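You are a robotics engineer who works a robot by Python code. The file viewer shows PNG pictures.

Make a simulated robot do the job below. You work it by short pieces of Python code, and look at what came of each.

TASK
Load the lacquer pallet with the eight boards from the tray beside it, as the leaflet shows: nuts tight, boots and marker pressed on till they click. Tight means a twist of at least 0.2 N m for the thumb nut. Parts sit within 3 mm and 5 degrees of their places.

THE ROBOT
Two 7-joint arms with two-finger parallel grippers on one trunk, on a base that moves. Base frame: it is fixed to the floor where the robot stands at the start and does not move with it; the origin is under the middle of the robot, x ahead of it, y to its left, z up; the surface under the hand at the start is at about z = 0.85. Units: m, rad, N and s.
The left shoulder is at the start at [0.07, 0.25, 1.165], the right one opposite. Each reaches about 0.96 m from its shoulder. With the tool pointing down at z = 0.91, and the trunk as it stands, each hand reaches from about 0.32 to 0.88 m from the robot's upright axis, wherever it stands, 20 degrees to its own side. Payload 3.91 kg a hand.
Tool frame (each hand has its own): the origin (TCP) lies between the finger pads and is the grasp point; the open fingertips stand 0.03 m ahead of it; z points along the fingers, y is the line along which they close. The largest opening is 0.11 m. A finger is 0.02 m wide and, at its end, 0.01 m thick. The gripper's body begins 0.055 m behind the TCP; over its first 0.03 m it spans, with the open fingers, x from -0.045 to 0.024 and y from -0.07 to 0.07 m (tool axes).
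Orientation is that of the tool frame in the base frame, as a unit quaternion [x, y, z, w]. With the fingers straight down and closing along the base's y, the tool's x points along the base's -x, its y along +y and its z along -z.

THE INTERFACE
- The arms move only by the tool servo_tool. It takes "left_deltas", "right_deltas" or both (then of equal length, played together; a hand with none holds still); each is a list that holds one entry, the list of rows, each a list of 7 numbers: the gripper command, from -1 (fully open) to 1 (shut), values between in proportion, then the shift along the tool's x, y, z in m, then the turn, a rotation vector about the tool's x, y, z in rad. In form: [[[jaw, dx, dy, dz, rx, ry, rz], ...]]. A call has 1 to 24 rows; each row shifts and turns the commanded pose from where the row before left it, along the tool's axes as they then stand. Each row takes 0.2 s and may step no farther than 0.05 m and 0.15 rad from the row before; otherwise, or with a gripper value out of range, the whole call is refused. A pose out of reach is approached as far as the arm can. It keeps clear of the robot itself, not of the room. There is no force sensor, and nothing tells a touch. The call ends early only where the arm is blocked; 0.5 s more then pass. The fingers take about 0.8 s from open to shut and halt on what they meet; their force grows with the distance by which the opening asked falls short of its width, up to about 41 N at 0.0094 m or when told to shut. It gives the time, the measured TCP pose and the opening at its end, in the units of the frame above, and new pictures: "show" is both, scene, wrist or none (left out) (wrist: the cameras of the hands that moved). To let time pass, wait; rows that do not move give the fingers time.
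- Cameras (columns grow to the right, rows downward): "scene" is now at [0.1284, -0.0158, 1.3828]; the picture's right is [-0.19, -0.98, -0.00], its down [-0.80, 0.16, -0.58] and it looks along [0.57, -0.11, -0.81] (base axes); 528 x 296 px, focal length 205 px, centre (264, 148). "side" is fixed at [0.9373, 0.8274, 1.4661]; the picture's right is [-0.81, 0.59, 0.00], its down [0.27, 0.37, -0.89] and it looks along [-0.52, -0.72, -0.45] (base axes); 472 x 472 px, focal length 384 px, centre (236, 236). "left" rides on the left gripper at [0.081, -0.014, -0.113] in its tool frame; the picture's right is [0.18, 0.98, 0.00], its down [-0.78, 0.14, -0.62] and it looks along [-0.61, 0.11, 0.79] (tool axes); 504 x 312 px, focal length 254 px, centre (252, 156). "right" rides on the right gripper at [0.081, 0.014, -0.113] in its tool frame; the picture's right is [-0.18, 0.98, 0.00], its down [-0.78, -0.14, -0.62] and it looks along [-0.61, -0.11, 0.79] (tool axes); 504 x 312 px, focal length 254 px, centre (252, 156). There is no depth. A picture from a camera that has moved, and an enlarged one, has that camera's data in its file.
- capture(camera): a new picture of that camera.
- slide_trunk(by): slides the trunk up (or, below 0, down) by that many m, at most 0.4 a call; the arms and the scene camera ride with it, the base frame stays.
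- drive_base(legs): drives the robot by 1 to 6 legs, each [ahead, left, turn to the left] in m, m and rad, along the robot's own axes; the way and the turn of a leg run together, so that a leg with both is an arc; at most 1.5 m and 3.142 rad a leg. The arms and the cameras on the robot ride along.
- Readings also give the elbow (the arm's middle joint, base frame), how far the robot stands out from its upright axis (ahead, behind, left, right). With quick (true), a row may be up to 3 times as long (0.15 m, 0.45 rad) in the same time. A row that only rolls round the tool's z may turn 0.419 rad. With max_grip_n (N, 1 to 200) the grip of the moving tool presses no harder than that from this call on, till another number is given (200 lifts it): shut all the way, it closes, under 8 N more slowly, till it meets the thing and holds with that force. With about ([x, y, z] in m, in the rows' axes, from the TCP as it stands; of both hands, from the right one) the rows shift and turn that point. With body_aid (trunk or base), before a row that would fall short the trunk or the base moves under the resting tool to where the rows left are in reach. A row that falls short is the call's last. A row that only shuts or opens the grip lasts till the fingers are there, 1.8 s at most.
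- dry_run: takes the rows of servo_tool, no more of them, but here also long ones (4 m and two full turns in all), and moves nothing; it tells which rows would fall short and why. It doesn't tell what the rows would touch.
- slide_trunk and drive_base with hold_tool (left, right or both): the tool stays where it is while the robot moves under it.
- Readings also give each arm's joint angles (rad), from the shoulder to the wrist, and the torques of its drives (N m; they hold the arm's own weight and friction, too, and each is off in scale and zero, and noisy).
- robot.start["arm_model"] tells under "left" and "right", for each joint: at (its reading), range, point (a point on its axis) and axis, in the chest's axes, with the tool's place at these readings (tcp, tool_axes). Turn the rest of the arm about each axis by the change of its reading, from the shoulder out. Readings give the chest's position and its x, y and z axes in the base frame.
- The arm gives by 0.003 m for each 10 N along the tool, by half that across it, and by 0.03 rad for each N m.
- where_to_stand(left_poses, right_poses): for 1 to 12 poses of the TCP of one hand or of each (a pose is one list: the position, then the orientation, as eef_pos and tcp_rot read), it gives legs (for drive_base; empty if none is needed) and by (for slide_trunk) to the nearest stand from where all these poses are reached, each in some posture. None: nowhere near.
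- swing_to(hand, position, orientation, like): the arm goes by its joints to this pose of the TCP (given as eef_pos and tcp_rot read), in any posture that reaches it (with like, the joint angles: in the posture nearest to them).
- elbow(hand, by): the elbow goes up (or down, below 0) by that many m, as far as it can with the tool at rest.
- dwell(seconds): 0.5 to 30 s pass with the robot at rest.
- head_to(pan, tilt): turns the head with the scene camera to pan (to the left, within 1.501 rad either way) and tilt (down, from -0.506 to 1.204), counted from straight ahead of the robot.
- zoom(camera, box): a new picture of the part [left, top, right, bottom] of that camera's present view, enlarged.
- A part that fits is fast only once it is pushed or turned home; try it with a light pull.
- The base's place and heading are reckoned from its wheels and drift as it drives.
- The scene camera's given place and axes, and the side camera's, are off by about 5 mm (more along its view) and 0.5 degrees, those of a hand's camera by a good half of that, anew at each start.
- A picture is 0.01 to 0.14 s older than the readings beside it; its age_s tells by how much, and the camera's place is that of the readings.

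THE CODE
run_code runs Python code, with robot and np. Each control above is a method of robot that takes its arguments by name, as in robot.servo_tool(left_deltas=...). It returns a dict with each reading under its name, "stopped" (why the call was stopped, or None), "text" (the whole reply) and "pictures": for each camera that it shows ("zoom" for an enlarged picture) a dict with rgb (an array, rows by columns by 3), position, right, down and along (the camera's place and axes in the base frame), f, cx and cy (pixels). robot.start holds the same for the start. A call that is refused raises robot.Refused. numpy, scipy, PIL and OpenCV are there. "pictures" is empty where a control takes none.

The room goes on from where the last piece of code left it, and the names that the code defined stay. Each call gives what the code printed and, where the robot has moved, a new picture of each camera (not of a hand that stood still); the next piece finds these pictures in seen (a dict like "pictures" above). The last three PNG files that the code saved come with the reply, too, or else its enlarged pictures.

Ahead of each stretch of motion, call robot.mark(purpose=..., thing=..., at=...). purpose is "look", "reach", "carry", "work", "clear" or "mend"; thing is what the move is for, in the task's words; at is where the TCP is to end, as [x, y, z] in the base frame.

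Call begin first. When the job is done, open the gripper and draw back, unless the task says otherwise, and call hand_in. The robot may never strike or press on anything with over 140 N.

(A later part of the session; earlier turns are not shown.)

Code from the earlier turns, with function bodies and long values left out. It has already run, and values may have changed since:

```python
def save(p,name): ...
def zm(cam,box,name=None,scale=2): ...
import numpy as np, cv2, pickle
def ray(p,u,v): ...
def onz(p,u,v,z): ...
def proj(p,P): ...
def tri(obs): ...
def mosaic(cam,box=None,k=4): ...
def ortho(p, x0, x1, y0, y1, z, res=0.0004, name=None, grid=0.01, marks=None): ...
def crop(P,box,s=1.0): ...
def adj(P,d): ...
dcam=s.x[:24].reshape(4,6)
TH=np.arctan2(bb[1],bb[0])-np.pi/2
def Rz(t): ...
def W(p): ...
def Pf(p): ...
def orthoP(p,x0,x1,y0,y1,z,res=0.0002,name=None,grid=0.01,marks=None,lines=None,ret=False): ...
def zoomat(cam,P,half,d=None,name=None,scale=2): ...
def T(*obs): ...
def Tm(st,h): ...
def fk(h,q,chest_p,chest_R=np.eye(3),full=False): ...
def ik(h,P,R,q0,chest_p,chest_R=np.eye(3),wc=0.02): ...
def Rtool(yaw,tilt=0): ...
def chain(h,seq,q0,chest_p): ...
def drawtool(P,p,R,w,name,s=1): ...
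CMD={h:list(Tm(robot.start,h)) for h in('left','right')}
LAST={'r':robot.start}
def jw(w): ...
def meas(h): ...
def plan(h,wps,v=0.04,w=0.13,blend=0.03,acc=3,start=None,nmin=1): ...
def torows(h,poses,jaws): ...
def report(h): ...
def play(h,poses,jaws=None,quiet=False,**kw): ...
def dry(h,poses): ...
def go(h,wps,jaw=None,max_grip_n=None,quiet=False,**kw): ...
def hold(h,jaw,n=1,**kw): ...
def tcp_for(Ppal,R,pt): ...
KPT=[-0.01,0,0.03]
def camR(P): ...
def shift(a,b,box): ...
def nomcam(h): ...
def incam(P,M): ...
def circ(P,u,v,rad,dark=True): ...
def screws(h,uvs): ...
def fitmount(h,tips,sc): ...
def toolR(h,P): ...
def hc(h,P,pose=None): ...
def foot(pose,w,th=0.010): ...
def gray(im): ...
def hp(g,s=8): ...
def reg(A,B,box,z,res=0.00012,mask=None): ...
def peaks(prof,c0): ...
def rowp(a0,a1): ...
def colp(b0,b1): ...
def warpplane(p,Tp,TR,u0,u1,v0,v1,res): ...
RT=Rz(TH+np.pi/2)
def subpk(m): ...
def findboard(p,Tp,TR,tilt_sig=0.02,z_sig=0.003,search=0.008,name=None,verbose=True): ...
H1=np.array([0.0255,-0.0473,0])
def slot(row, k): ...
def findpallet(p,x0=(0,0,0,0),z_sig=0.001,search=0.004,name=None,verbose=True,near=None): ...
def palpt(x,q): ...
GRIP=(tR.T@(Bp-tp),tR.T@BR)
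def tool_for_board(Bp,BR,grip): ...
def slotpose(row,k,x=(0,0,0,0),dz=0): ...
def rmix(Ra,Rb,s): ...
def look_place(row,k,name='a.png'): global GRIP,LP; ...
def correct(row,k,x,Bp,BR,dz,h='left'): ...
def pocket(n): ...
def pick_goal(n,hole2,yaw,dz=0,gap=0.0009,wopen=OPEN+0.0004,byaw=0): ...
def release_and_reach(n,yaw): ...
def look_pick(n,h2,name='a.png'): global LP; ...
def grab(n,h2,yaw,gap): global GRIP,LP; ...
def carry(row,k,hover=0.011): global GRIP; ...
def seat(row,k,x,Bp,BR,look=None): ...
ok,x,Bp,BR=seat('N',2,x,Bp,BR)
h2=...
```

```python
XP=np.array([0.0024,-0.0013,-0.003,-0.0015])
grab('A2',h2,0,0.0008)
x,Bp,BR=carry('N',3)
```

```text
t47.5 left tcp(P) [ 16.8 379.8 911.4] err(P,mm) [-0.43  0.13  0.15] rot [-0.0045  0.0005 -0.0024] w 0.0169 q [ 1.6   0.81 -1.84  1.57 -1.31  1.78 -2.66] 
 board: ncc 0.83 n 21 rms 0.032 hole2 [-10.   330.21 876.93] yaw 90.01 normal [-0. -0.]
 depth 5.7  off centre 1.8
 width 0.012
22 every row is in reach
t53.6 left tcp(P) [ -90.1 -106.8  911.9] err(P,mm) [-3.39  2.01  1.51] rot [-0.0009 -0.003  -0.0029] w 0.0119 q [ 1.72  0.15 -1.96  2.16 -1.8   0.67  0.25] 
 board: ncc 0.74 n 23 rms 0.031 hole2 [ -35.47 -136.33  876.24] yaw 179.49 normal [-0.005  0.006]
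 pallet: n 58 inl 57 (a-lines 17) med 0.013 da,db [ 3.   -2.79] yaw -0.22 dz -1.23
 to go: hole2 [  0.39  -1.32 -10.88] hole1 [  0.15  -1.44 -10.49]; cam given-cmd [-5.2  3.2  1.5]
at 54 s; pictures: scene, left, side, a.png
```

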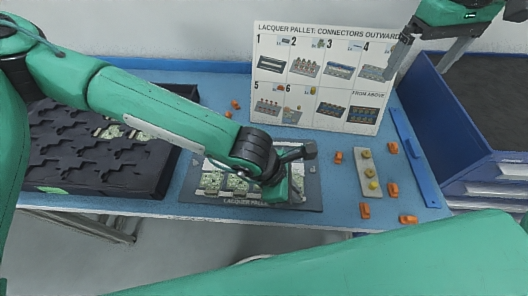

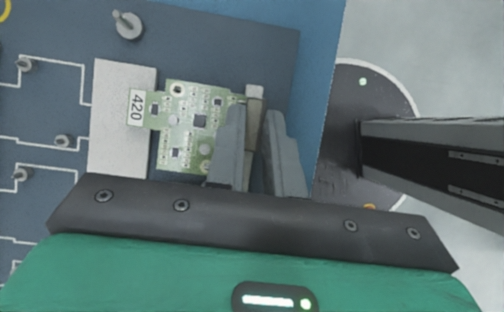

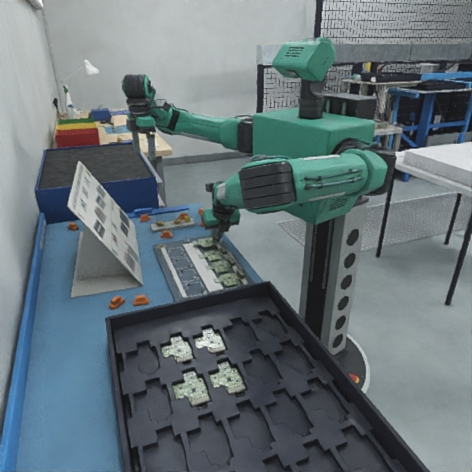

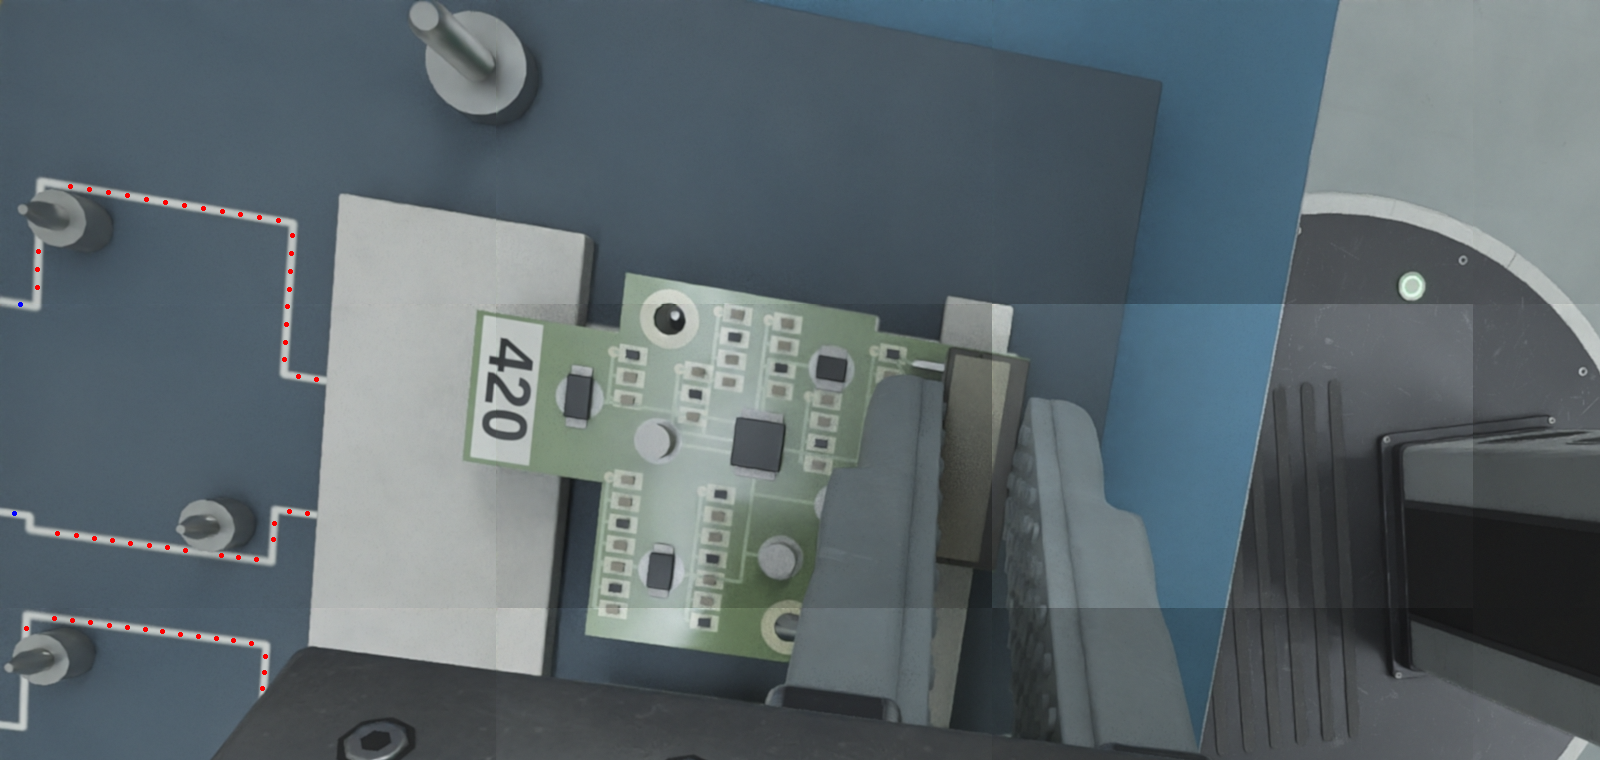

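```python
STUDPIC=(LP,x.copy())
xb=x+[-0.0005,0.0004,0,0]
ok,x,Bp,BR=seat('N',3,xb,Bp,BR)
if ok:
    TOFF=np.array([0.0015,-0.0015]);h2=release_and_reach('A3',180)
```

```text
t54.8 left tcp(P) [ -88.9 -110.1  902.3] err(P,mm) [-1.95 -0.12  2.59] rot [ 0.0026 -0.0031  0.0012] w 0.0119 q [ 1.7   0.14 -1.97  2.15 -1.83  0.67  0.27] 
 board: ncc 0.77 n 23 rms 0.065 hole2 [ -35.45 -136.93  865.56] yaw -179.96 normal [-0.003  0.006]
 pallet: n 53 inl 54 (a-lines 15) med 0.011 da,db [ 2.76 -2.02] yaw -0.19 dz -2.01
 to go: hole2 [ 0.2   0.04 -0.97] hole1 [ 0.4   0.14 -0.62]; cam given-cmd [-4.3  1.2  2.9]
 seated True
19 every row is in reach
t59.5 left tcp(P) [ 67.8 382.3 931.2] err(P,mm) [0.2  0.86 0.22] rot [-0.0039 -0.0036 -0.0005] w 0.0169 q [ 1.85  1.09 -2.11  2.02 -1.98  0.85  0.83] 
 board: ncc 0.74 n 16 rms 0.021 hole2 [ 63.   329.46 877.39] yaw 90.01 normal [-0.  0.]
 cam given-cmd [-2.2 -0.1  1.5]
at 60 s; pictures: scene, left, side, b.png, a.png
```

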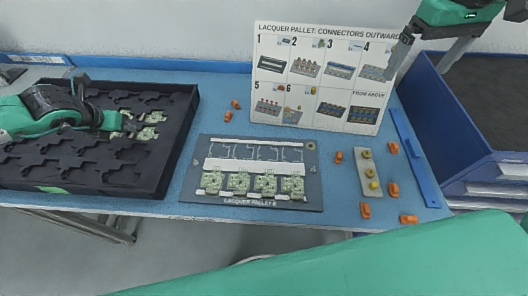

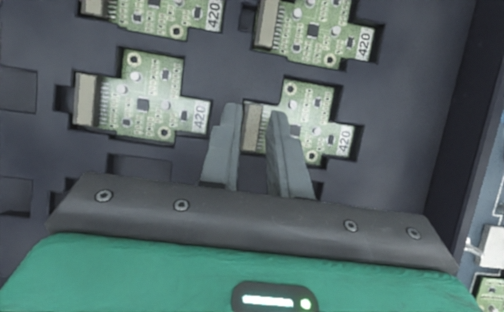

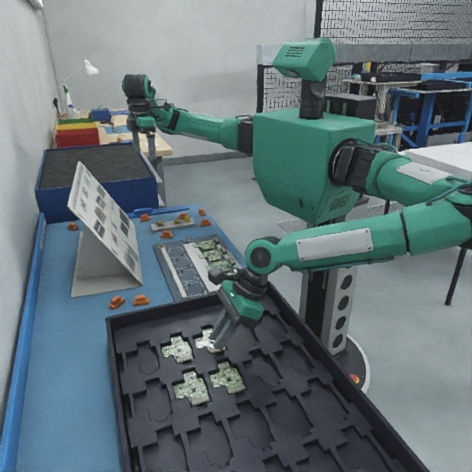

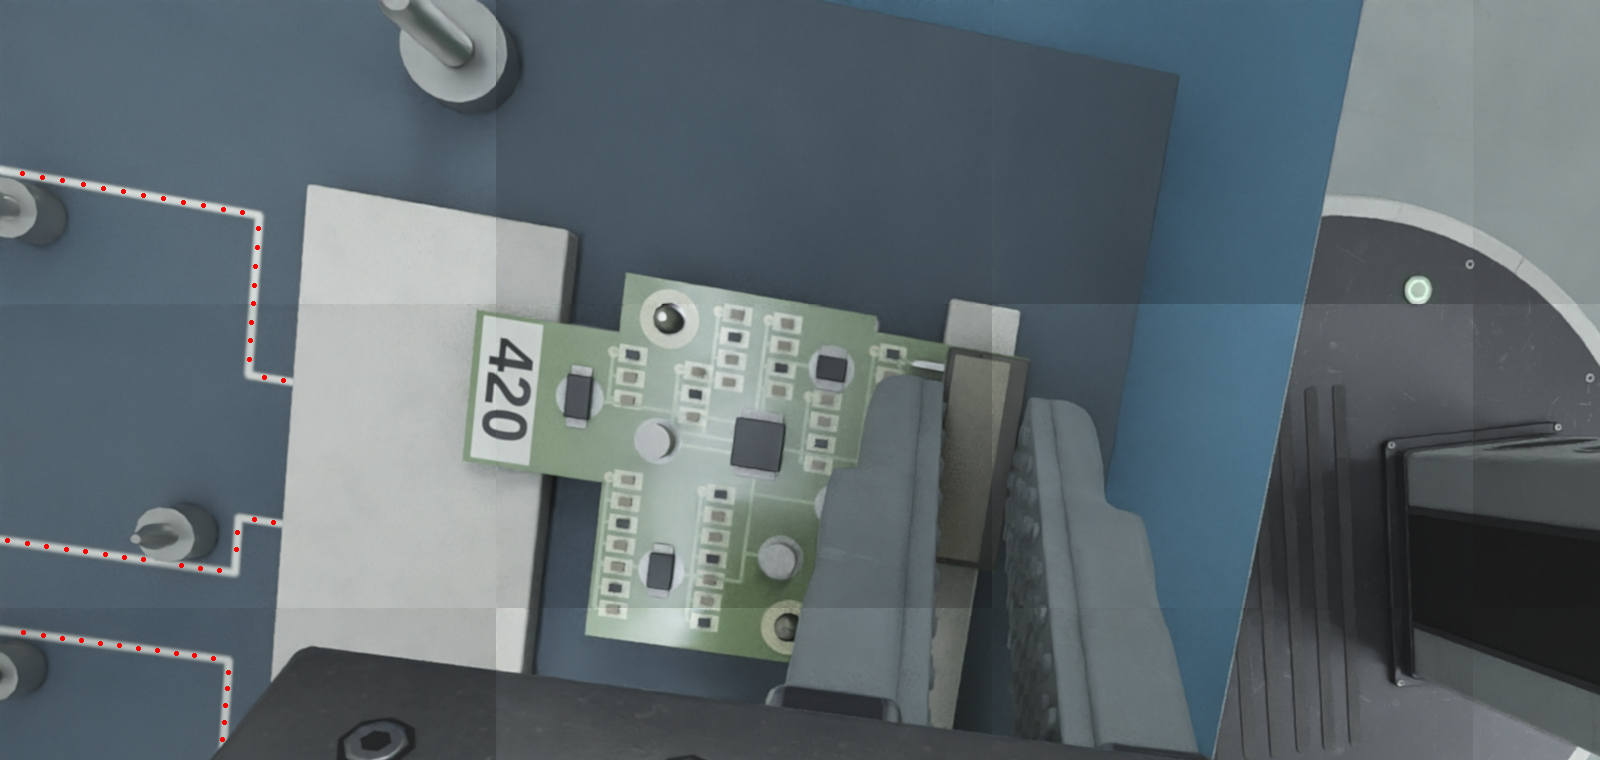

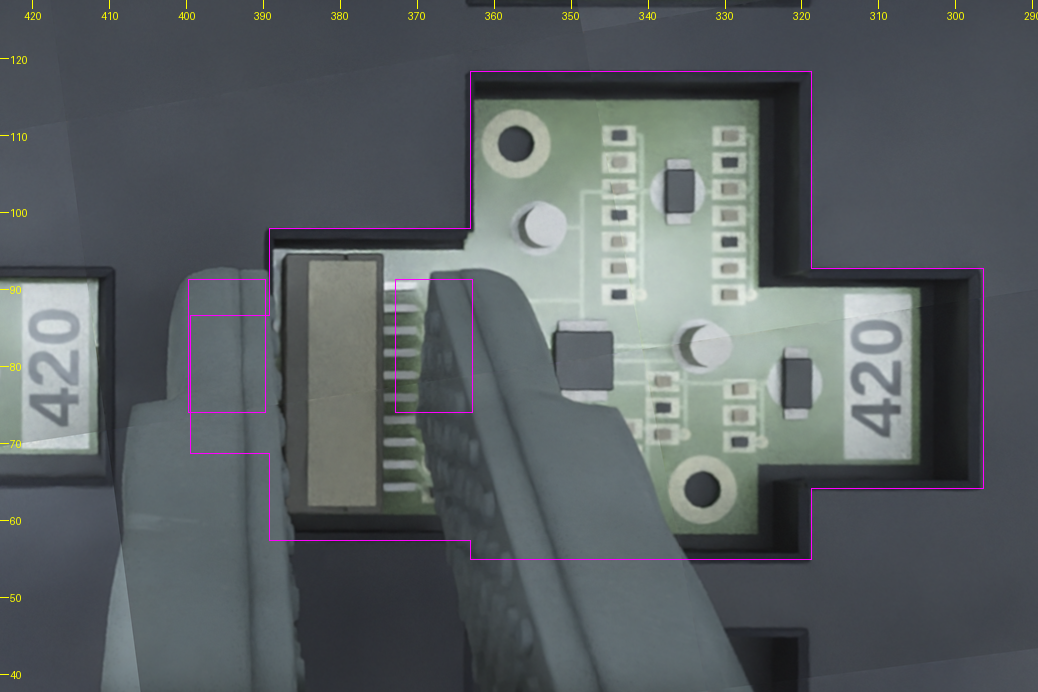

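```python
def grab(n,h2,yaw,gap):
    global GRIP,LP
    wo=LAST['r']['left_grip_width']
    tp,tR=pick_goal(n,h2,yaw,gap=gap,wopen=wo)
    robot.mark(purpose='reach',thing='board',at=list(tp))
    go('left',[(tp+[0,0,0.012],tR),(tp,tR)],v=0.007,blend=0.004,acc=2)
    LP=P=hc('left',mosaic('left',[200,10,440,200],k=4))
    Bp,BR=findboard(P,W(h2),RT,tilt_sig=0.002,z_sig=0.003,search=0.003)
    p,R=P['tool'];K=Pf(p+R@KPT);b=Pf(Bp)
    depth=b[2]+0.009-K[2];cen=b[1]+0.0511-K[1]
    print(' depth %.1f  off centre %.1f'%(depth*1000,cen*1000))
    assert depth>0.004,'not deep enough'
    hold('left',1.0,max_grip_n=20,quiet=True)
    w=LAST['r']['left_grip_width'];print(' width',w);assert 0.0105<w<0.0135
    GRIP=(R.T@(Bp-p-W([0,cen,0])+W([0,0,0])),R.T@BR)
def look_place(row,k,name='a.png'):
    global GRIP,LP
    LP=P=hc('left',mosaic('left',[134,0,504,225],k=4))
    tp,tR=P['tool']
    Bp,BR=findboard(P,tp+tR@GRIP[0],tR@GRIP[1],search=0.003)
    GRIP=(tR.T@(Bp-tp),tR.T@BR);save(P,name)
    x=findpallet(P,XP,z_sig=0.002,name=name,near=slot(row,k)[0])
    Sp,SR=slotpose(row,k,x)
    e2=(Sp-Bp)@Rz(TH);e1=(Sp+SR@H1-Bp-BR@H1)@Rz(TH)
    print(' to go: hole2 %s hole1 %s; cam given-cmd %s'%(np.round(e2*1000,2),np.round(e1*1000,2),np.round((P['given']-P['position'])@Rz(TH)*1000,1)))
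    return x,Bp,BR
XP=np.array([0.0015,-0.002,-0.003,-0.001])
grab('A3',h2,180,0.0008)
x,Bp,BR=carry('F',0)
```

```text
t60.8 left tcp(P) [ 66.4 381.  911.3] err(P,mm) [-1.14  1.57 -0.07] rot [-0.0039 -0.0036 -0.0005] w 0.0169 q [ 1.81  1.08 -2.11  2.01 -2.03  0.83  0.87] 
 board: ncc 0.76 n 17 rms 0.029 hole2 [ 63.94 329.55 877.3 ] yaw 90.18 normal [-0.     0.001]
 depth 5.9  off centre 1.4
 width 0.0122
21 every row is in reach
t66.5 left tcp(P) [ 89.5 127.8 911.4] err(P,mm) [-1.17 -1.13  0.68] rot [-0.01   -0.001  -0.0025] w 0.0121 q [ 1.64  0.62 -1.88  1.76 -1.14  0.91 -0.91] 
 board: ncc 0.73 n 19 rms 0.024 hole2 [ 39.26 132.74 876.31] yaw -0.35 normal [-0.    0.01]
 pallet: n 72 inl 68 (a-lines 37) med 0.036 da,db [ 0.85 -0.64] yaw -0.20 dz -0.81
 to go: hole2 [ -0.38   1.48 -10.51] hole1 [ -0.26   1.55 -11.  ]; cam given-cmd [-3.5 -0.3  1.1]
at 66 s; pictures: scene, left, side, a.png
```

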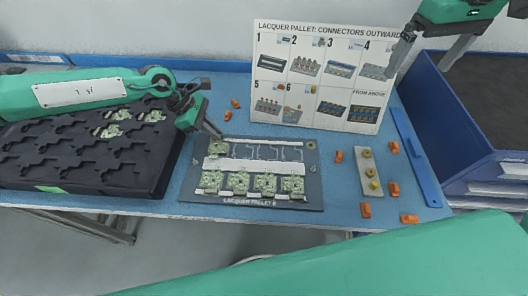

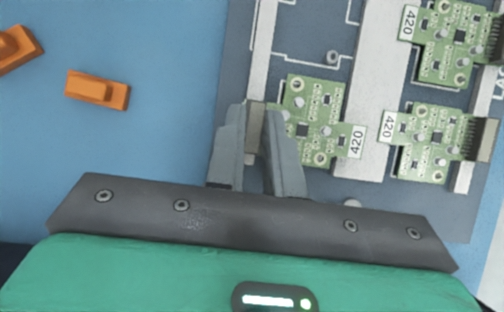

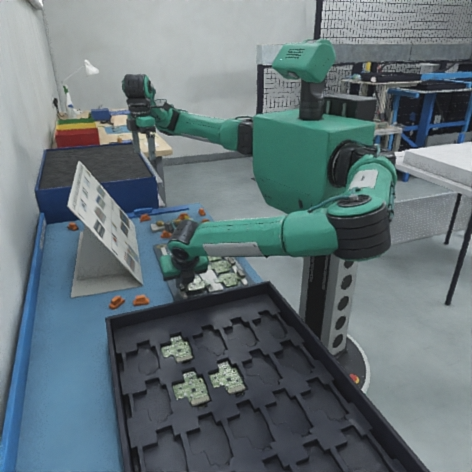

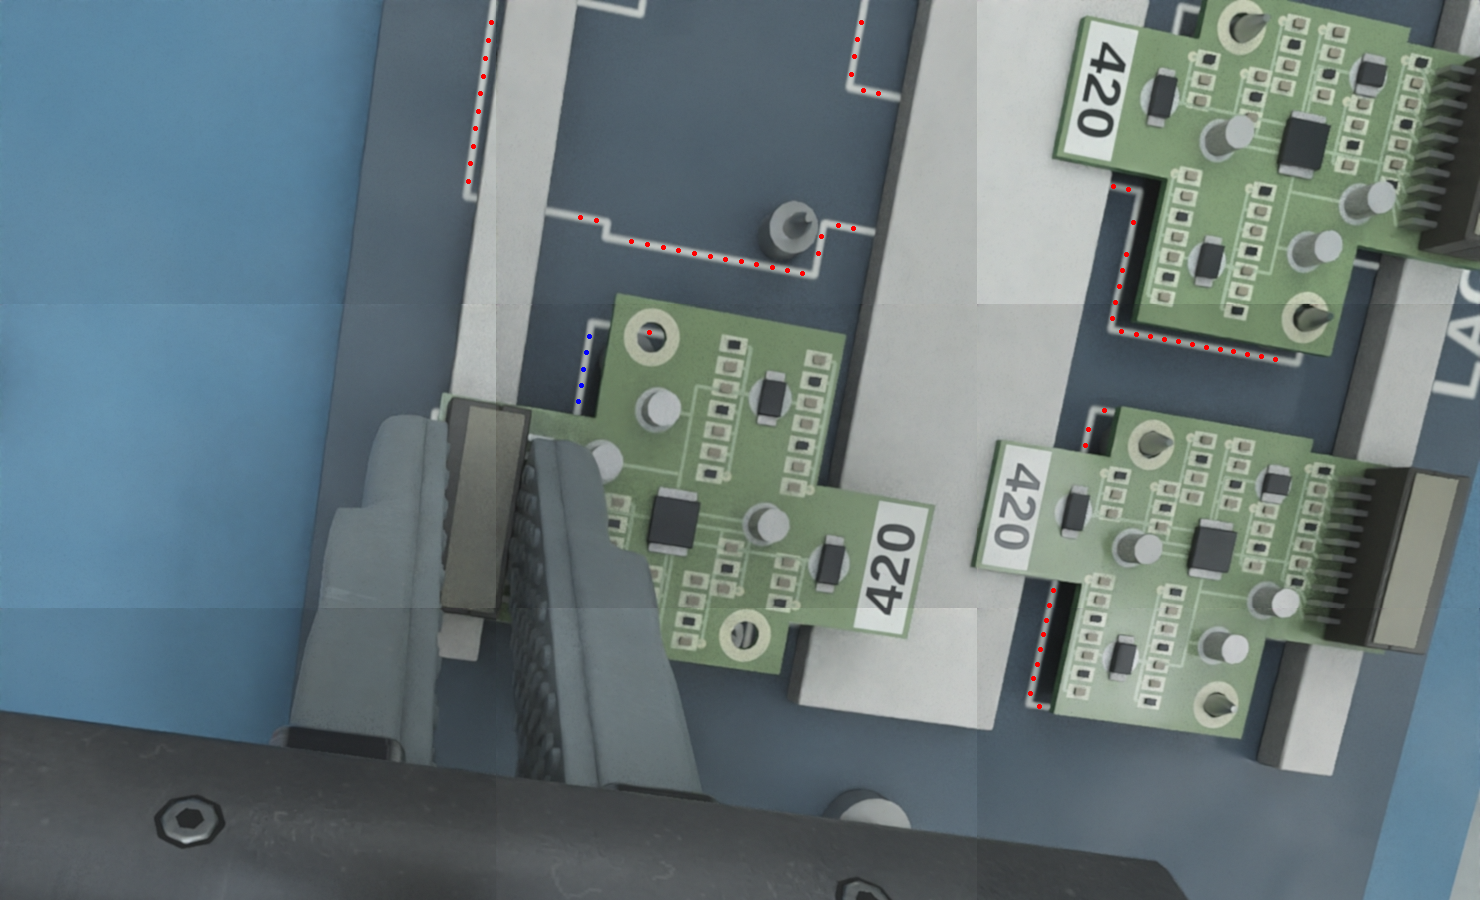

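```python
BOOTPIC1=hc('left',mosaic('left',[0,10,150,130],k=6));BOOTPIC1x=x.copy();save(BOOTPIC1,'c.png')
ok,x,Bp,BR=seat('F',0,x,Bp,BR)
if ok:
    TOFF=np.array([0.0018,-0.003]);h2=release_and_reach('B3',180)
```

```text
t67.5 left tcp(P) [ 90.3 130.3 902.2] err(P,mm) [-0.01 -0.26  2.24] rot [-0.0116 -0.0023 -0.0036] w 0.0121 q [ 1.62  0.62 -1.89  1.76 -1.15  0.9  -0.92] 
 board: ncc 0.72 n 19 rms 0.041 hole2 [ 38.83 134.22 865.67] yaw -0.21 normal [0.001 0.009]
 pallet: n 68 inl 61 (a-lines 34) med 0.041 da,db [ 1.2  -0.96] yaw -0.17 dz -1.26
 to go: hole2 [ 0.33 -0.3  -0.33] hole1 [ 0.36 -0.28 -0.72]; cam given-cmd [-3.1  1.3  3.4]
 seated True
18 every row is in reach
t72.0 left tcp(P) [ 65.1 494.2 930.5] err(P,mm) [-2.72  2.6  -0.48] rot [-0.0075 -0.0021 -0.0035] w 0.0168 q [ 1.86  1.22 -2.11  1.82 -1.75  0.79  0.42] 
 board: ncc 0.67 n 16 rms 0.022 hole2 [ 65.49 439.87 876.89] yaw 89.99 normal [-0.     0.001]
 cam given-cmd [-2.4  1.6  0.3]
at 72 s; pictures: scene, left, side, c.png, b.png, a.png
```

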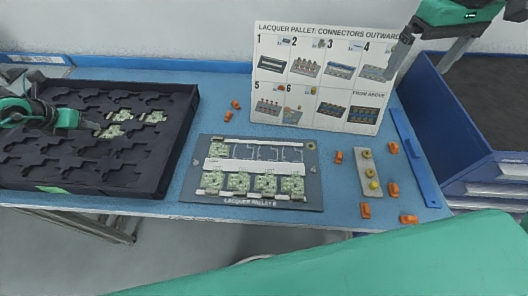

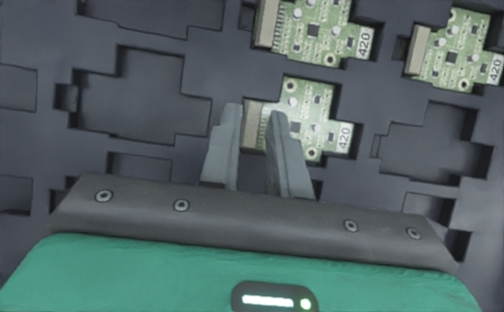

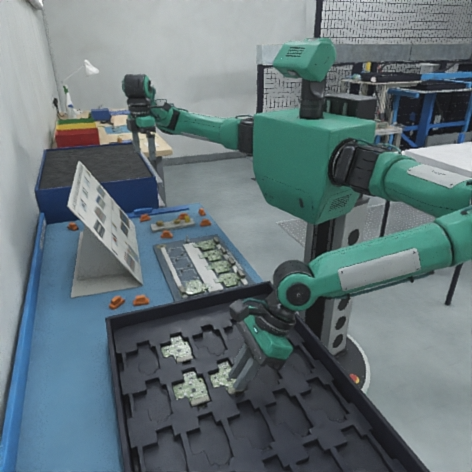

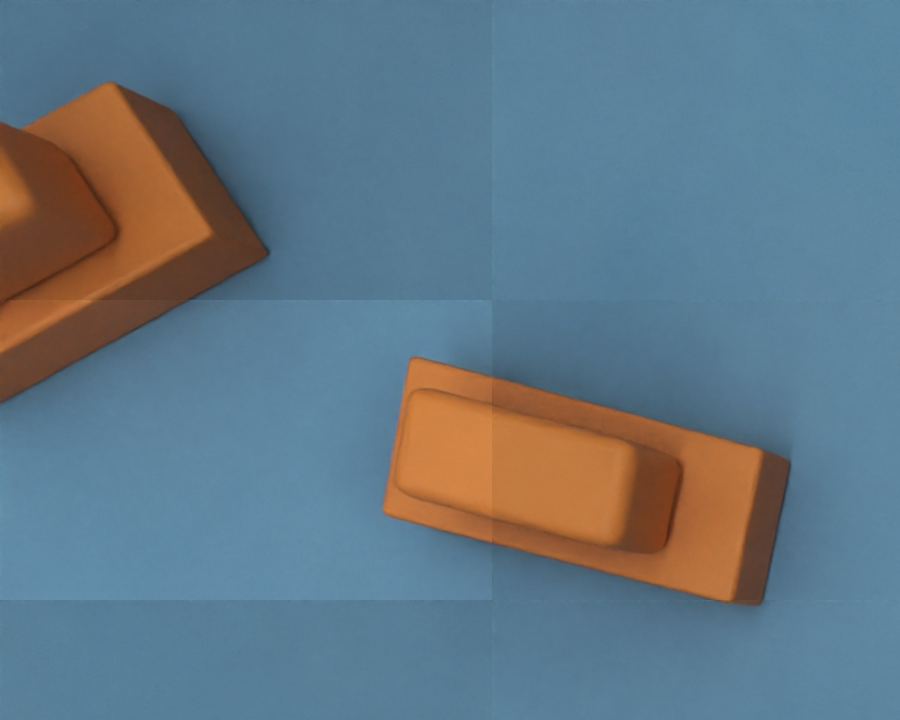

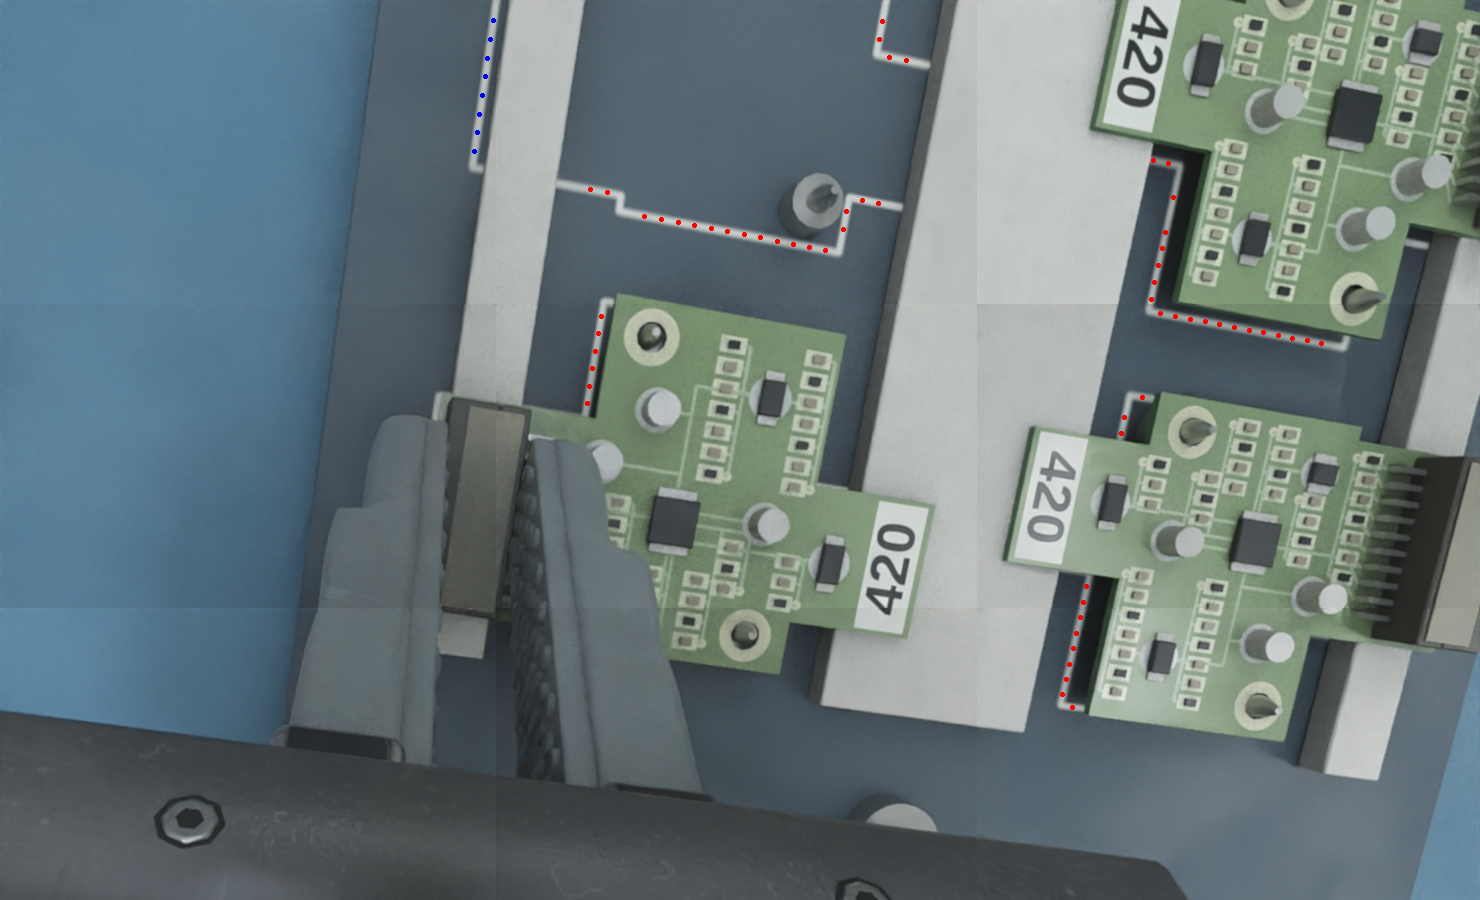

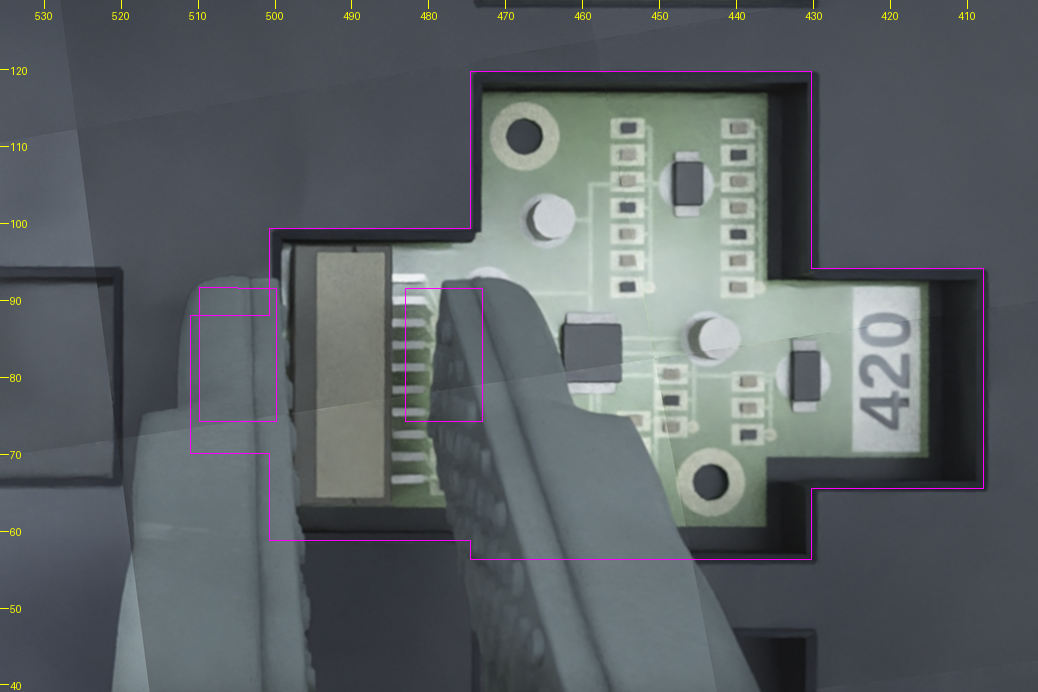

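```python
def togo(row,k,x,Bp,BR):
    Sp,SR=slotpose(row,k,x);return max(np.linalg.norm((Sp-Bp)[:2]),np.linalg.norm((Sp+SR@H1-Bp-BR@H1)[:2]))
XP=np.array([0.0013,-0.001,-0.003,-0.0012])
grab('B3',h2,180,0.001)
x,Bp,BR=carry('F',1)
if togo('F',1,x,Bp,BR)<0.0025:
    ok,x,Bp,BR=seat('F',1,x,Bp,BR)
```

```text
t73.2 left tcp(P) [ 67.5 490.7 917.8] err(P,mm) [-1.48  0.65  6.93] rot [-0.0004 -0.0075 -0.0039] w 0.0168 q [ 1.83  1.21 -2.12  1.82 -1.79  0.76  0.45] 
 board: ncc 0.13 n 16 rms 0.035 hole2 [ 66.2  441.55 870.95] yaw 90.03 normal [-0.     0.003]
 depth 0.0  off centre 2.7
Traceback (most recent call last):
  File "code43", line 5, in <module>
    grab('B3',h2,180,0.001)
    ~~~~^^^^^^^^^^^^^^^^^^^
  File "code41", line 13, in grab
    assert depth>0.004,'not deep enough'
           ^^^^^^^^^^^
AssertionError: not deep enough
at 73 s; pictures: scene, left, side, 485_zoom.png, 486_zoom.png, 487_zoom.png
```

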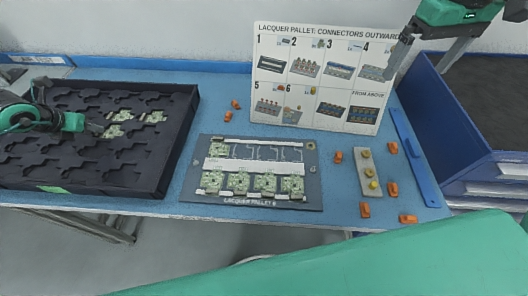

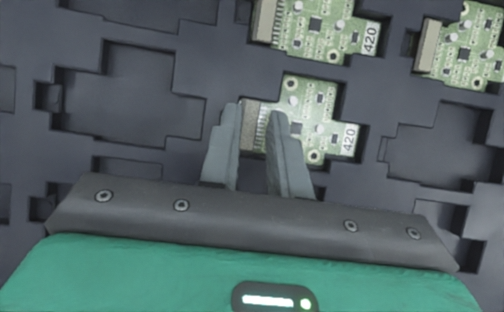

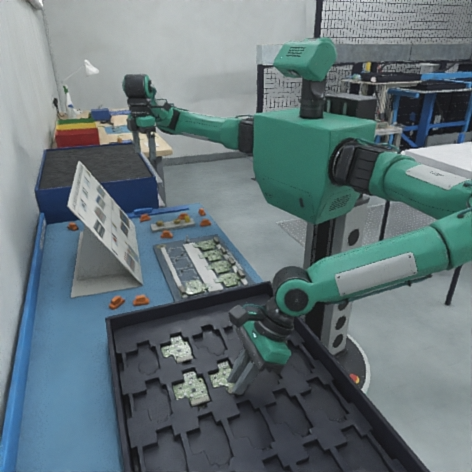

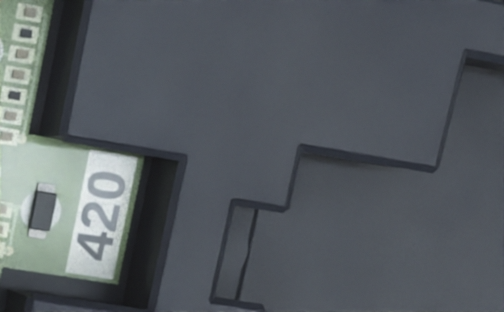

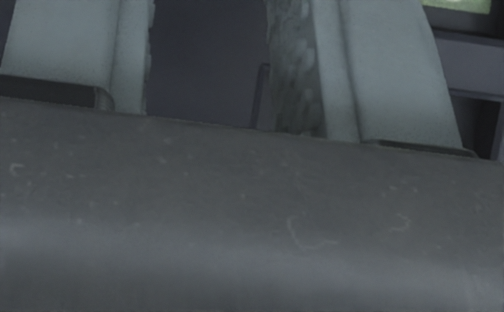

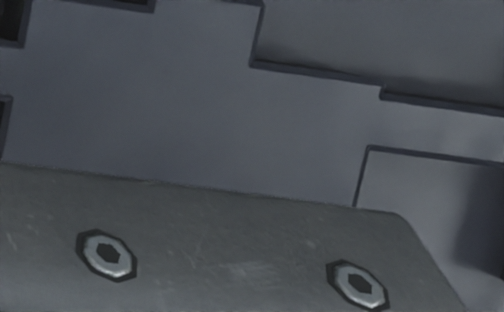

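```python
p,R=CMD['left']
t=p+W([0,0.002,0.0085])-W([0,0,0])
robot.mark(purpose='mend',thing='board',at=list(t))
go('left',[(p+[0,0,0.0075],R),(t,R)],v=0.004,blend=0.001,acc=1.5)
h2=look_pick('B3',h2)
p,R=LP['tool'];K=Pf(p+R@KPT);print('gap',K[1]+0.0084-h2[1]-0.0576,'height',K[2]-h2[2]-0.009)
```

```text
t74.5 left tcp(P) [ 67.  492.2 919.5] err(P,mm) [-1.99  0.17  0.13] rot [-0.0067 -0.     -0.0074] w 0.0169 q [ 1.83  1.21 -2.11  1.82 -1.77  0.77  0.43] 
 board: ncc 0.57 n 16 rms 0.025 hole2 [ 64.44 442.57 878.54] yaw 88.99 normal [0.    0.001]
 cam given-cmd [-3.2  0.7  0.1]
gap 7.005144483367143e-05 height 0.0008493894205889949
at 74 s; pictures: scene, side, a.png
```

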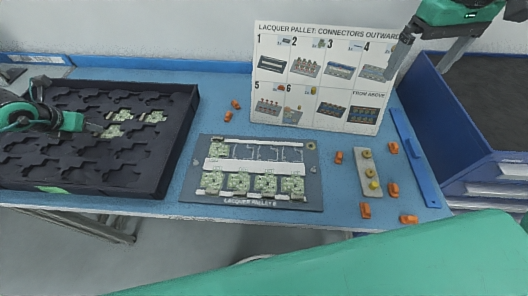

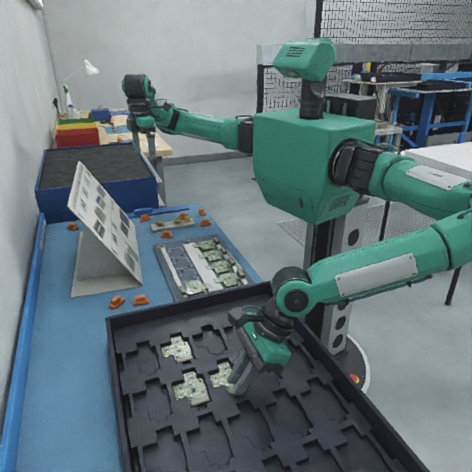

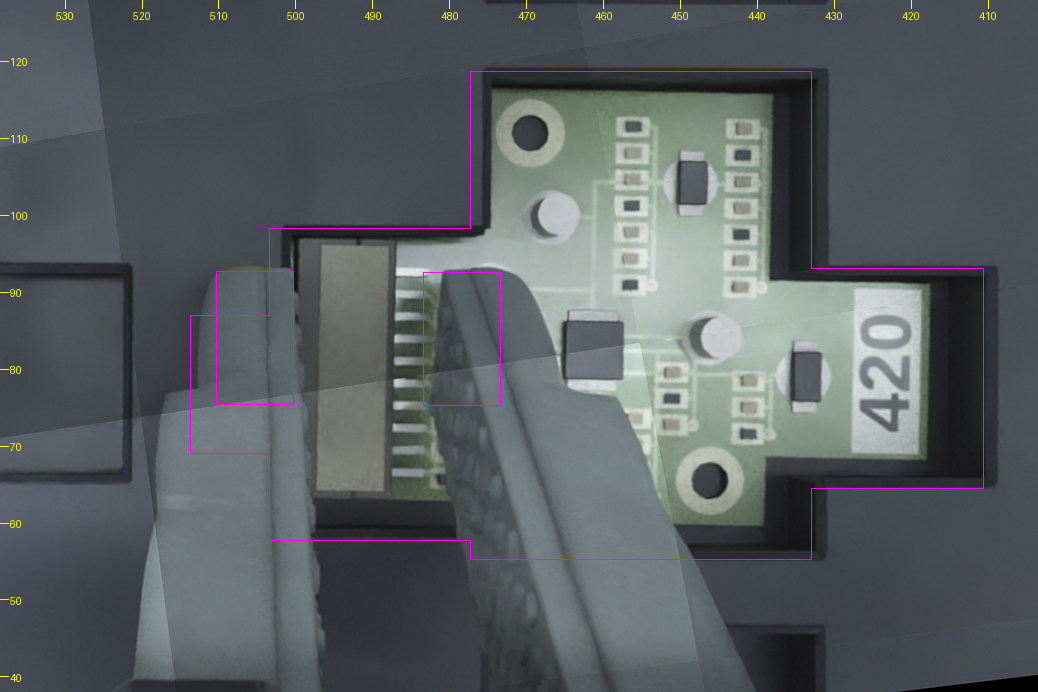

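```python
def dP(v): return np.asarray(v,float)@Rz(TH).T
def state_pick(h2):
    global LP
    LP=P=hc('left',mosaic('left',[200,10,440,200],k=4))
    Bp,BR=findboard(P,W(h2),RT,tilt_sig=0.002,z_sig=0.003,search=0.003)
    p,R=P['tool'];K=Pf(p+R@KPT);b=Pf(Bp)
    depth=b[2]+0.009-K[2];cen=b[1]+0.0511-K[1]
    print(' depth %.1f  off centre %.1f'%(depth*1000,cen*1000));return depth,cen,Bp,BR
p,R=CMD['left']
t=p+dP([-0.0005,0.0007,-0.004])
robot.mark(purpose='reach',thing='board',at=list(t))
go('left',[(p+dP([-0.0005,0.0007,0]),R),(t,R)],v=0.002,blend=0.0005,acc=1.5)
depth,cen,Bp,BR=state_pick(h2);save(LP,'a.png')
```

```text
t75.4 left tcp(P) [ 67.6 493.9 918.1] err(P,mm) [-0.91  1.17  2.73] rot [-0.0007 -0.0051 -0.0038] w 0.0171 q [ 1.84  1.21 -2.13  1.81 -1.78  0.75  0.44] 
 board: ncc 0.44 n 16 rms 0.026 hole2 [ 64.59 442.31 874.51] yaw 89.01 normal [-0.     0.001]
 depth -0.9  off centre 0.7
at 75 s; pictures: scene, side, a.png
```

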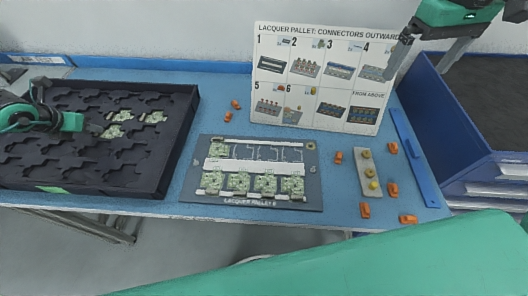

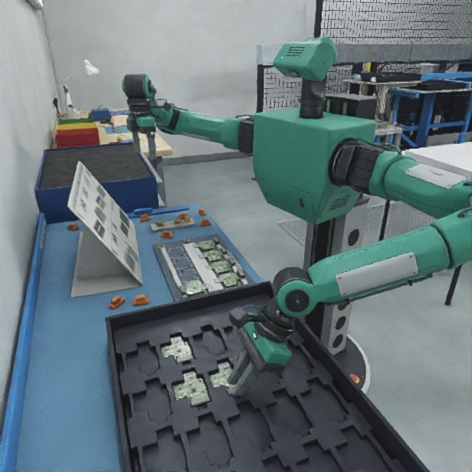

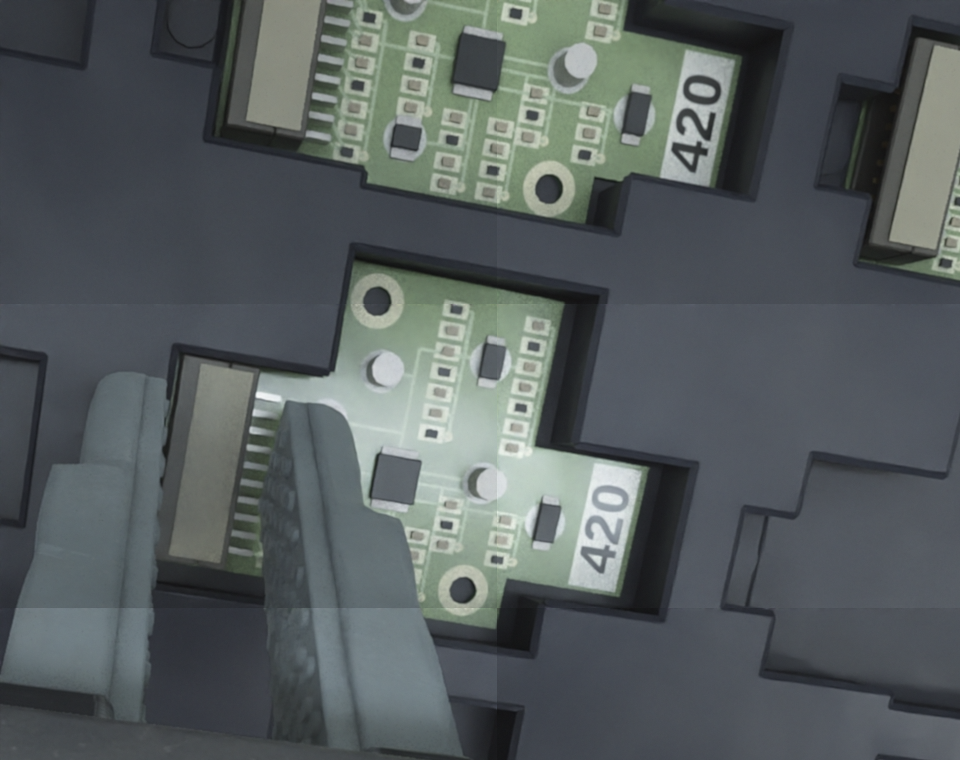

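```python
p,R=CMD['left']
t=p+dP([-0.0003,-0.0009,0.0005])
robot.mark(purpose='mend',thing='board',at=list(t))
go('left',[(p+dP([0,0,0.004]),R),(p+dP([-0.0003,-0.0009,0.004]),R),(t,R)],v=0.002,blend=0.0005,acc=1.2)
depth,cen,Bp,BR=state_pick(h2);save(LP,'a.png')
```

```text
t76.6 left tcp(P) [ 67.6 493.6 918.1] err(P,mm) [-0.63  1.76  2.23] rot [-0.0009 -0.0032 -0.0038] w 0.0171 q [ 1.84  1.21 -2.13  1.82 -1.78  0.76  0.44] 
 board: ncc 0.46 n 16 rms 0.024 hole2 [ 64.31 441.76 875.  ] yaw 89.01 normal [-0.     0.001]
 depth -0.9  off centre 1.1
at 77 s; pictures: scene, side, a.png
```

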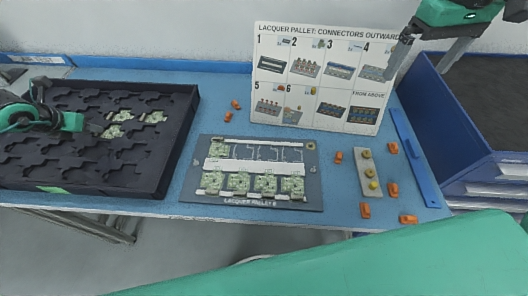

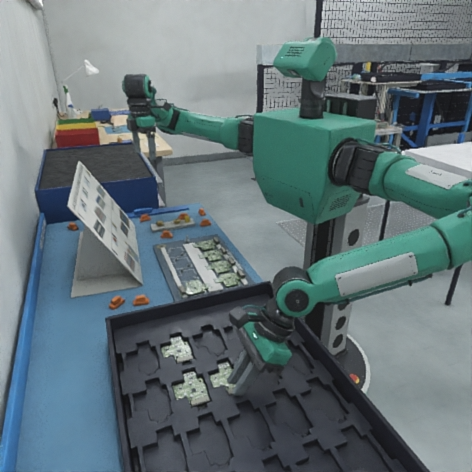

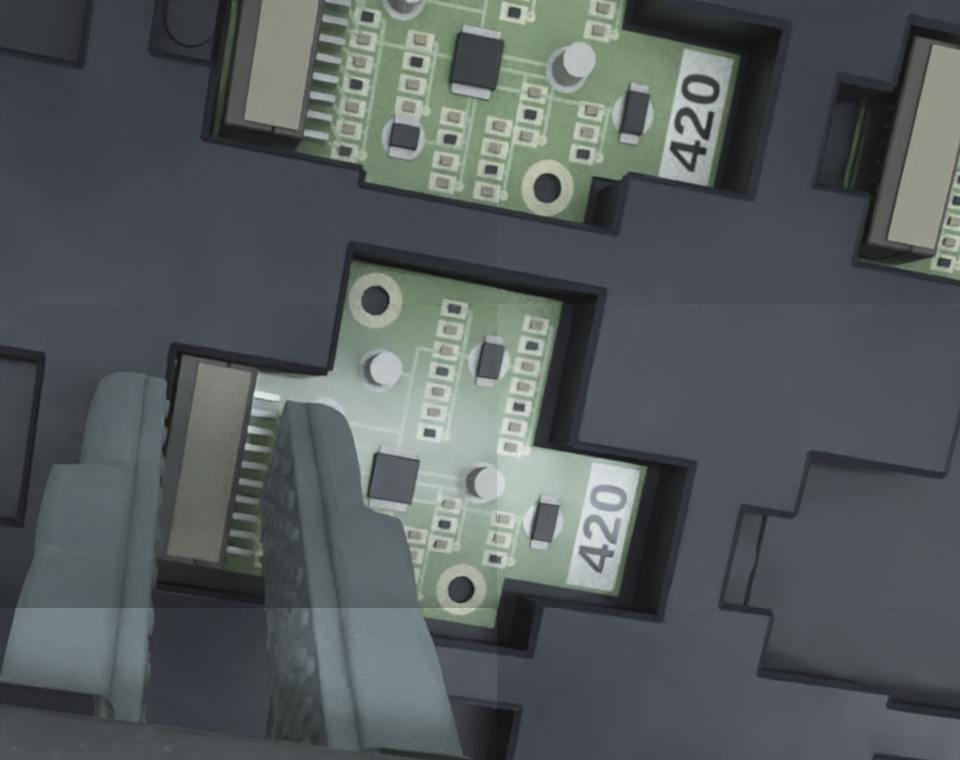

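```python
p,R=CMD['left']
t=p+dP([0,-0.0012,0.0005])
robot.mark(purpose='mend',thing='board',at=list(t))
go('left',[(t,R)],v=0.0004,acc=1.0)
depth,cen,Bp,BR=state_pick(h2);save(LP,'a.png')
```

```text
t77.7 left tcp(P) [ 68.1 491.8 918.4] err(P,mm) [-0.14  1.12  2.03] rot [-0.0015 -0.0033 -0.0019] w 0.0172 q [ 1.84  1.2  -2.13  1.82 -1.78  0.76  0.44] 
 board: ncc 0.50 n 16 rms 0.022 hole2 [ 64.27 440.65 875.46] yaw 89.05 normal [0. 0.]
 depth -0.9  off centre 1.1
at 78 s; pictures: scene, side, a.png
```

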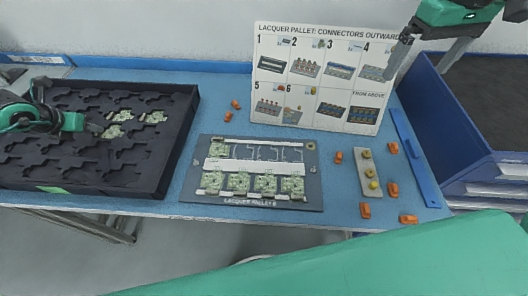

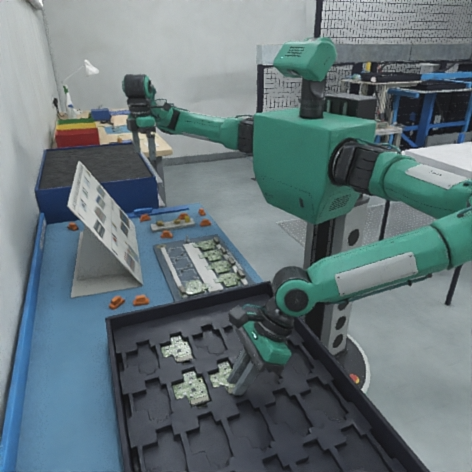

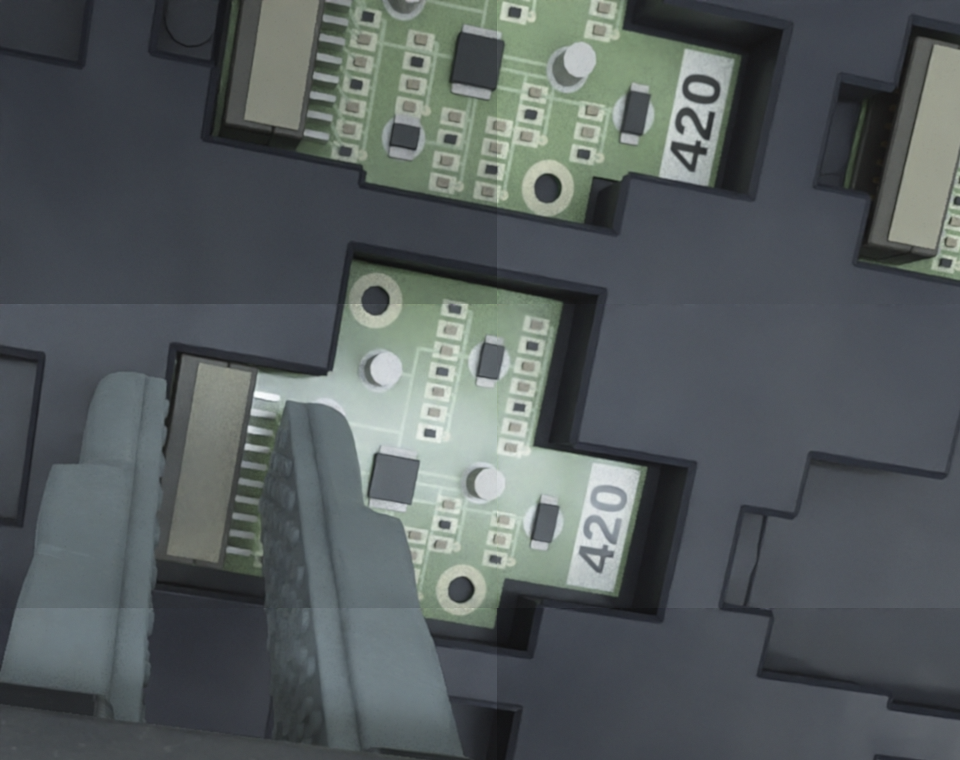

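```python
p,R=CMD['left']
t=p+dP([0,-0.0006,0.001])
robot.mark(purpose='mend',thing='board',at=list(t))
go('left',[(t,R)],v=0.0004,acc=1.0)
depth,cen,Bp,BR=state_pick(h2)
b=Pf(Bp);orthoP(LP,0.04,0.13,0.40,0.535,b[2]+0.0098,res=0.00013,name='a.png',lines=foot(LP['tool'],LAST['r']['left_grip_width']));
```

```text
t78.6 left tcp(P) [ 66.6 492.3 919.5] err(P,mm) [-1.63  2.25  2.13] rot [-0.0017 -0.0013 -0.002 ] w 0.0172 q [ 1.84  1.2  -2.13  1.82 -1.78  0.76  0.45] 
 board: ncc 0.56 n 16 rms 0.026 hole2 [ 64.15 439.97 876.51] yaw 89.04 normal [0.    0.001]
 depth -0.9  off centre 1.1
at 79 s; pictures: scene, side, a.png
```

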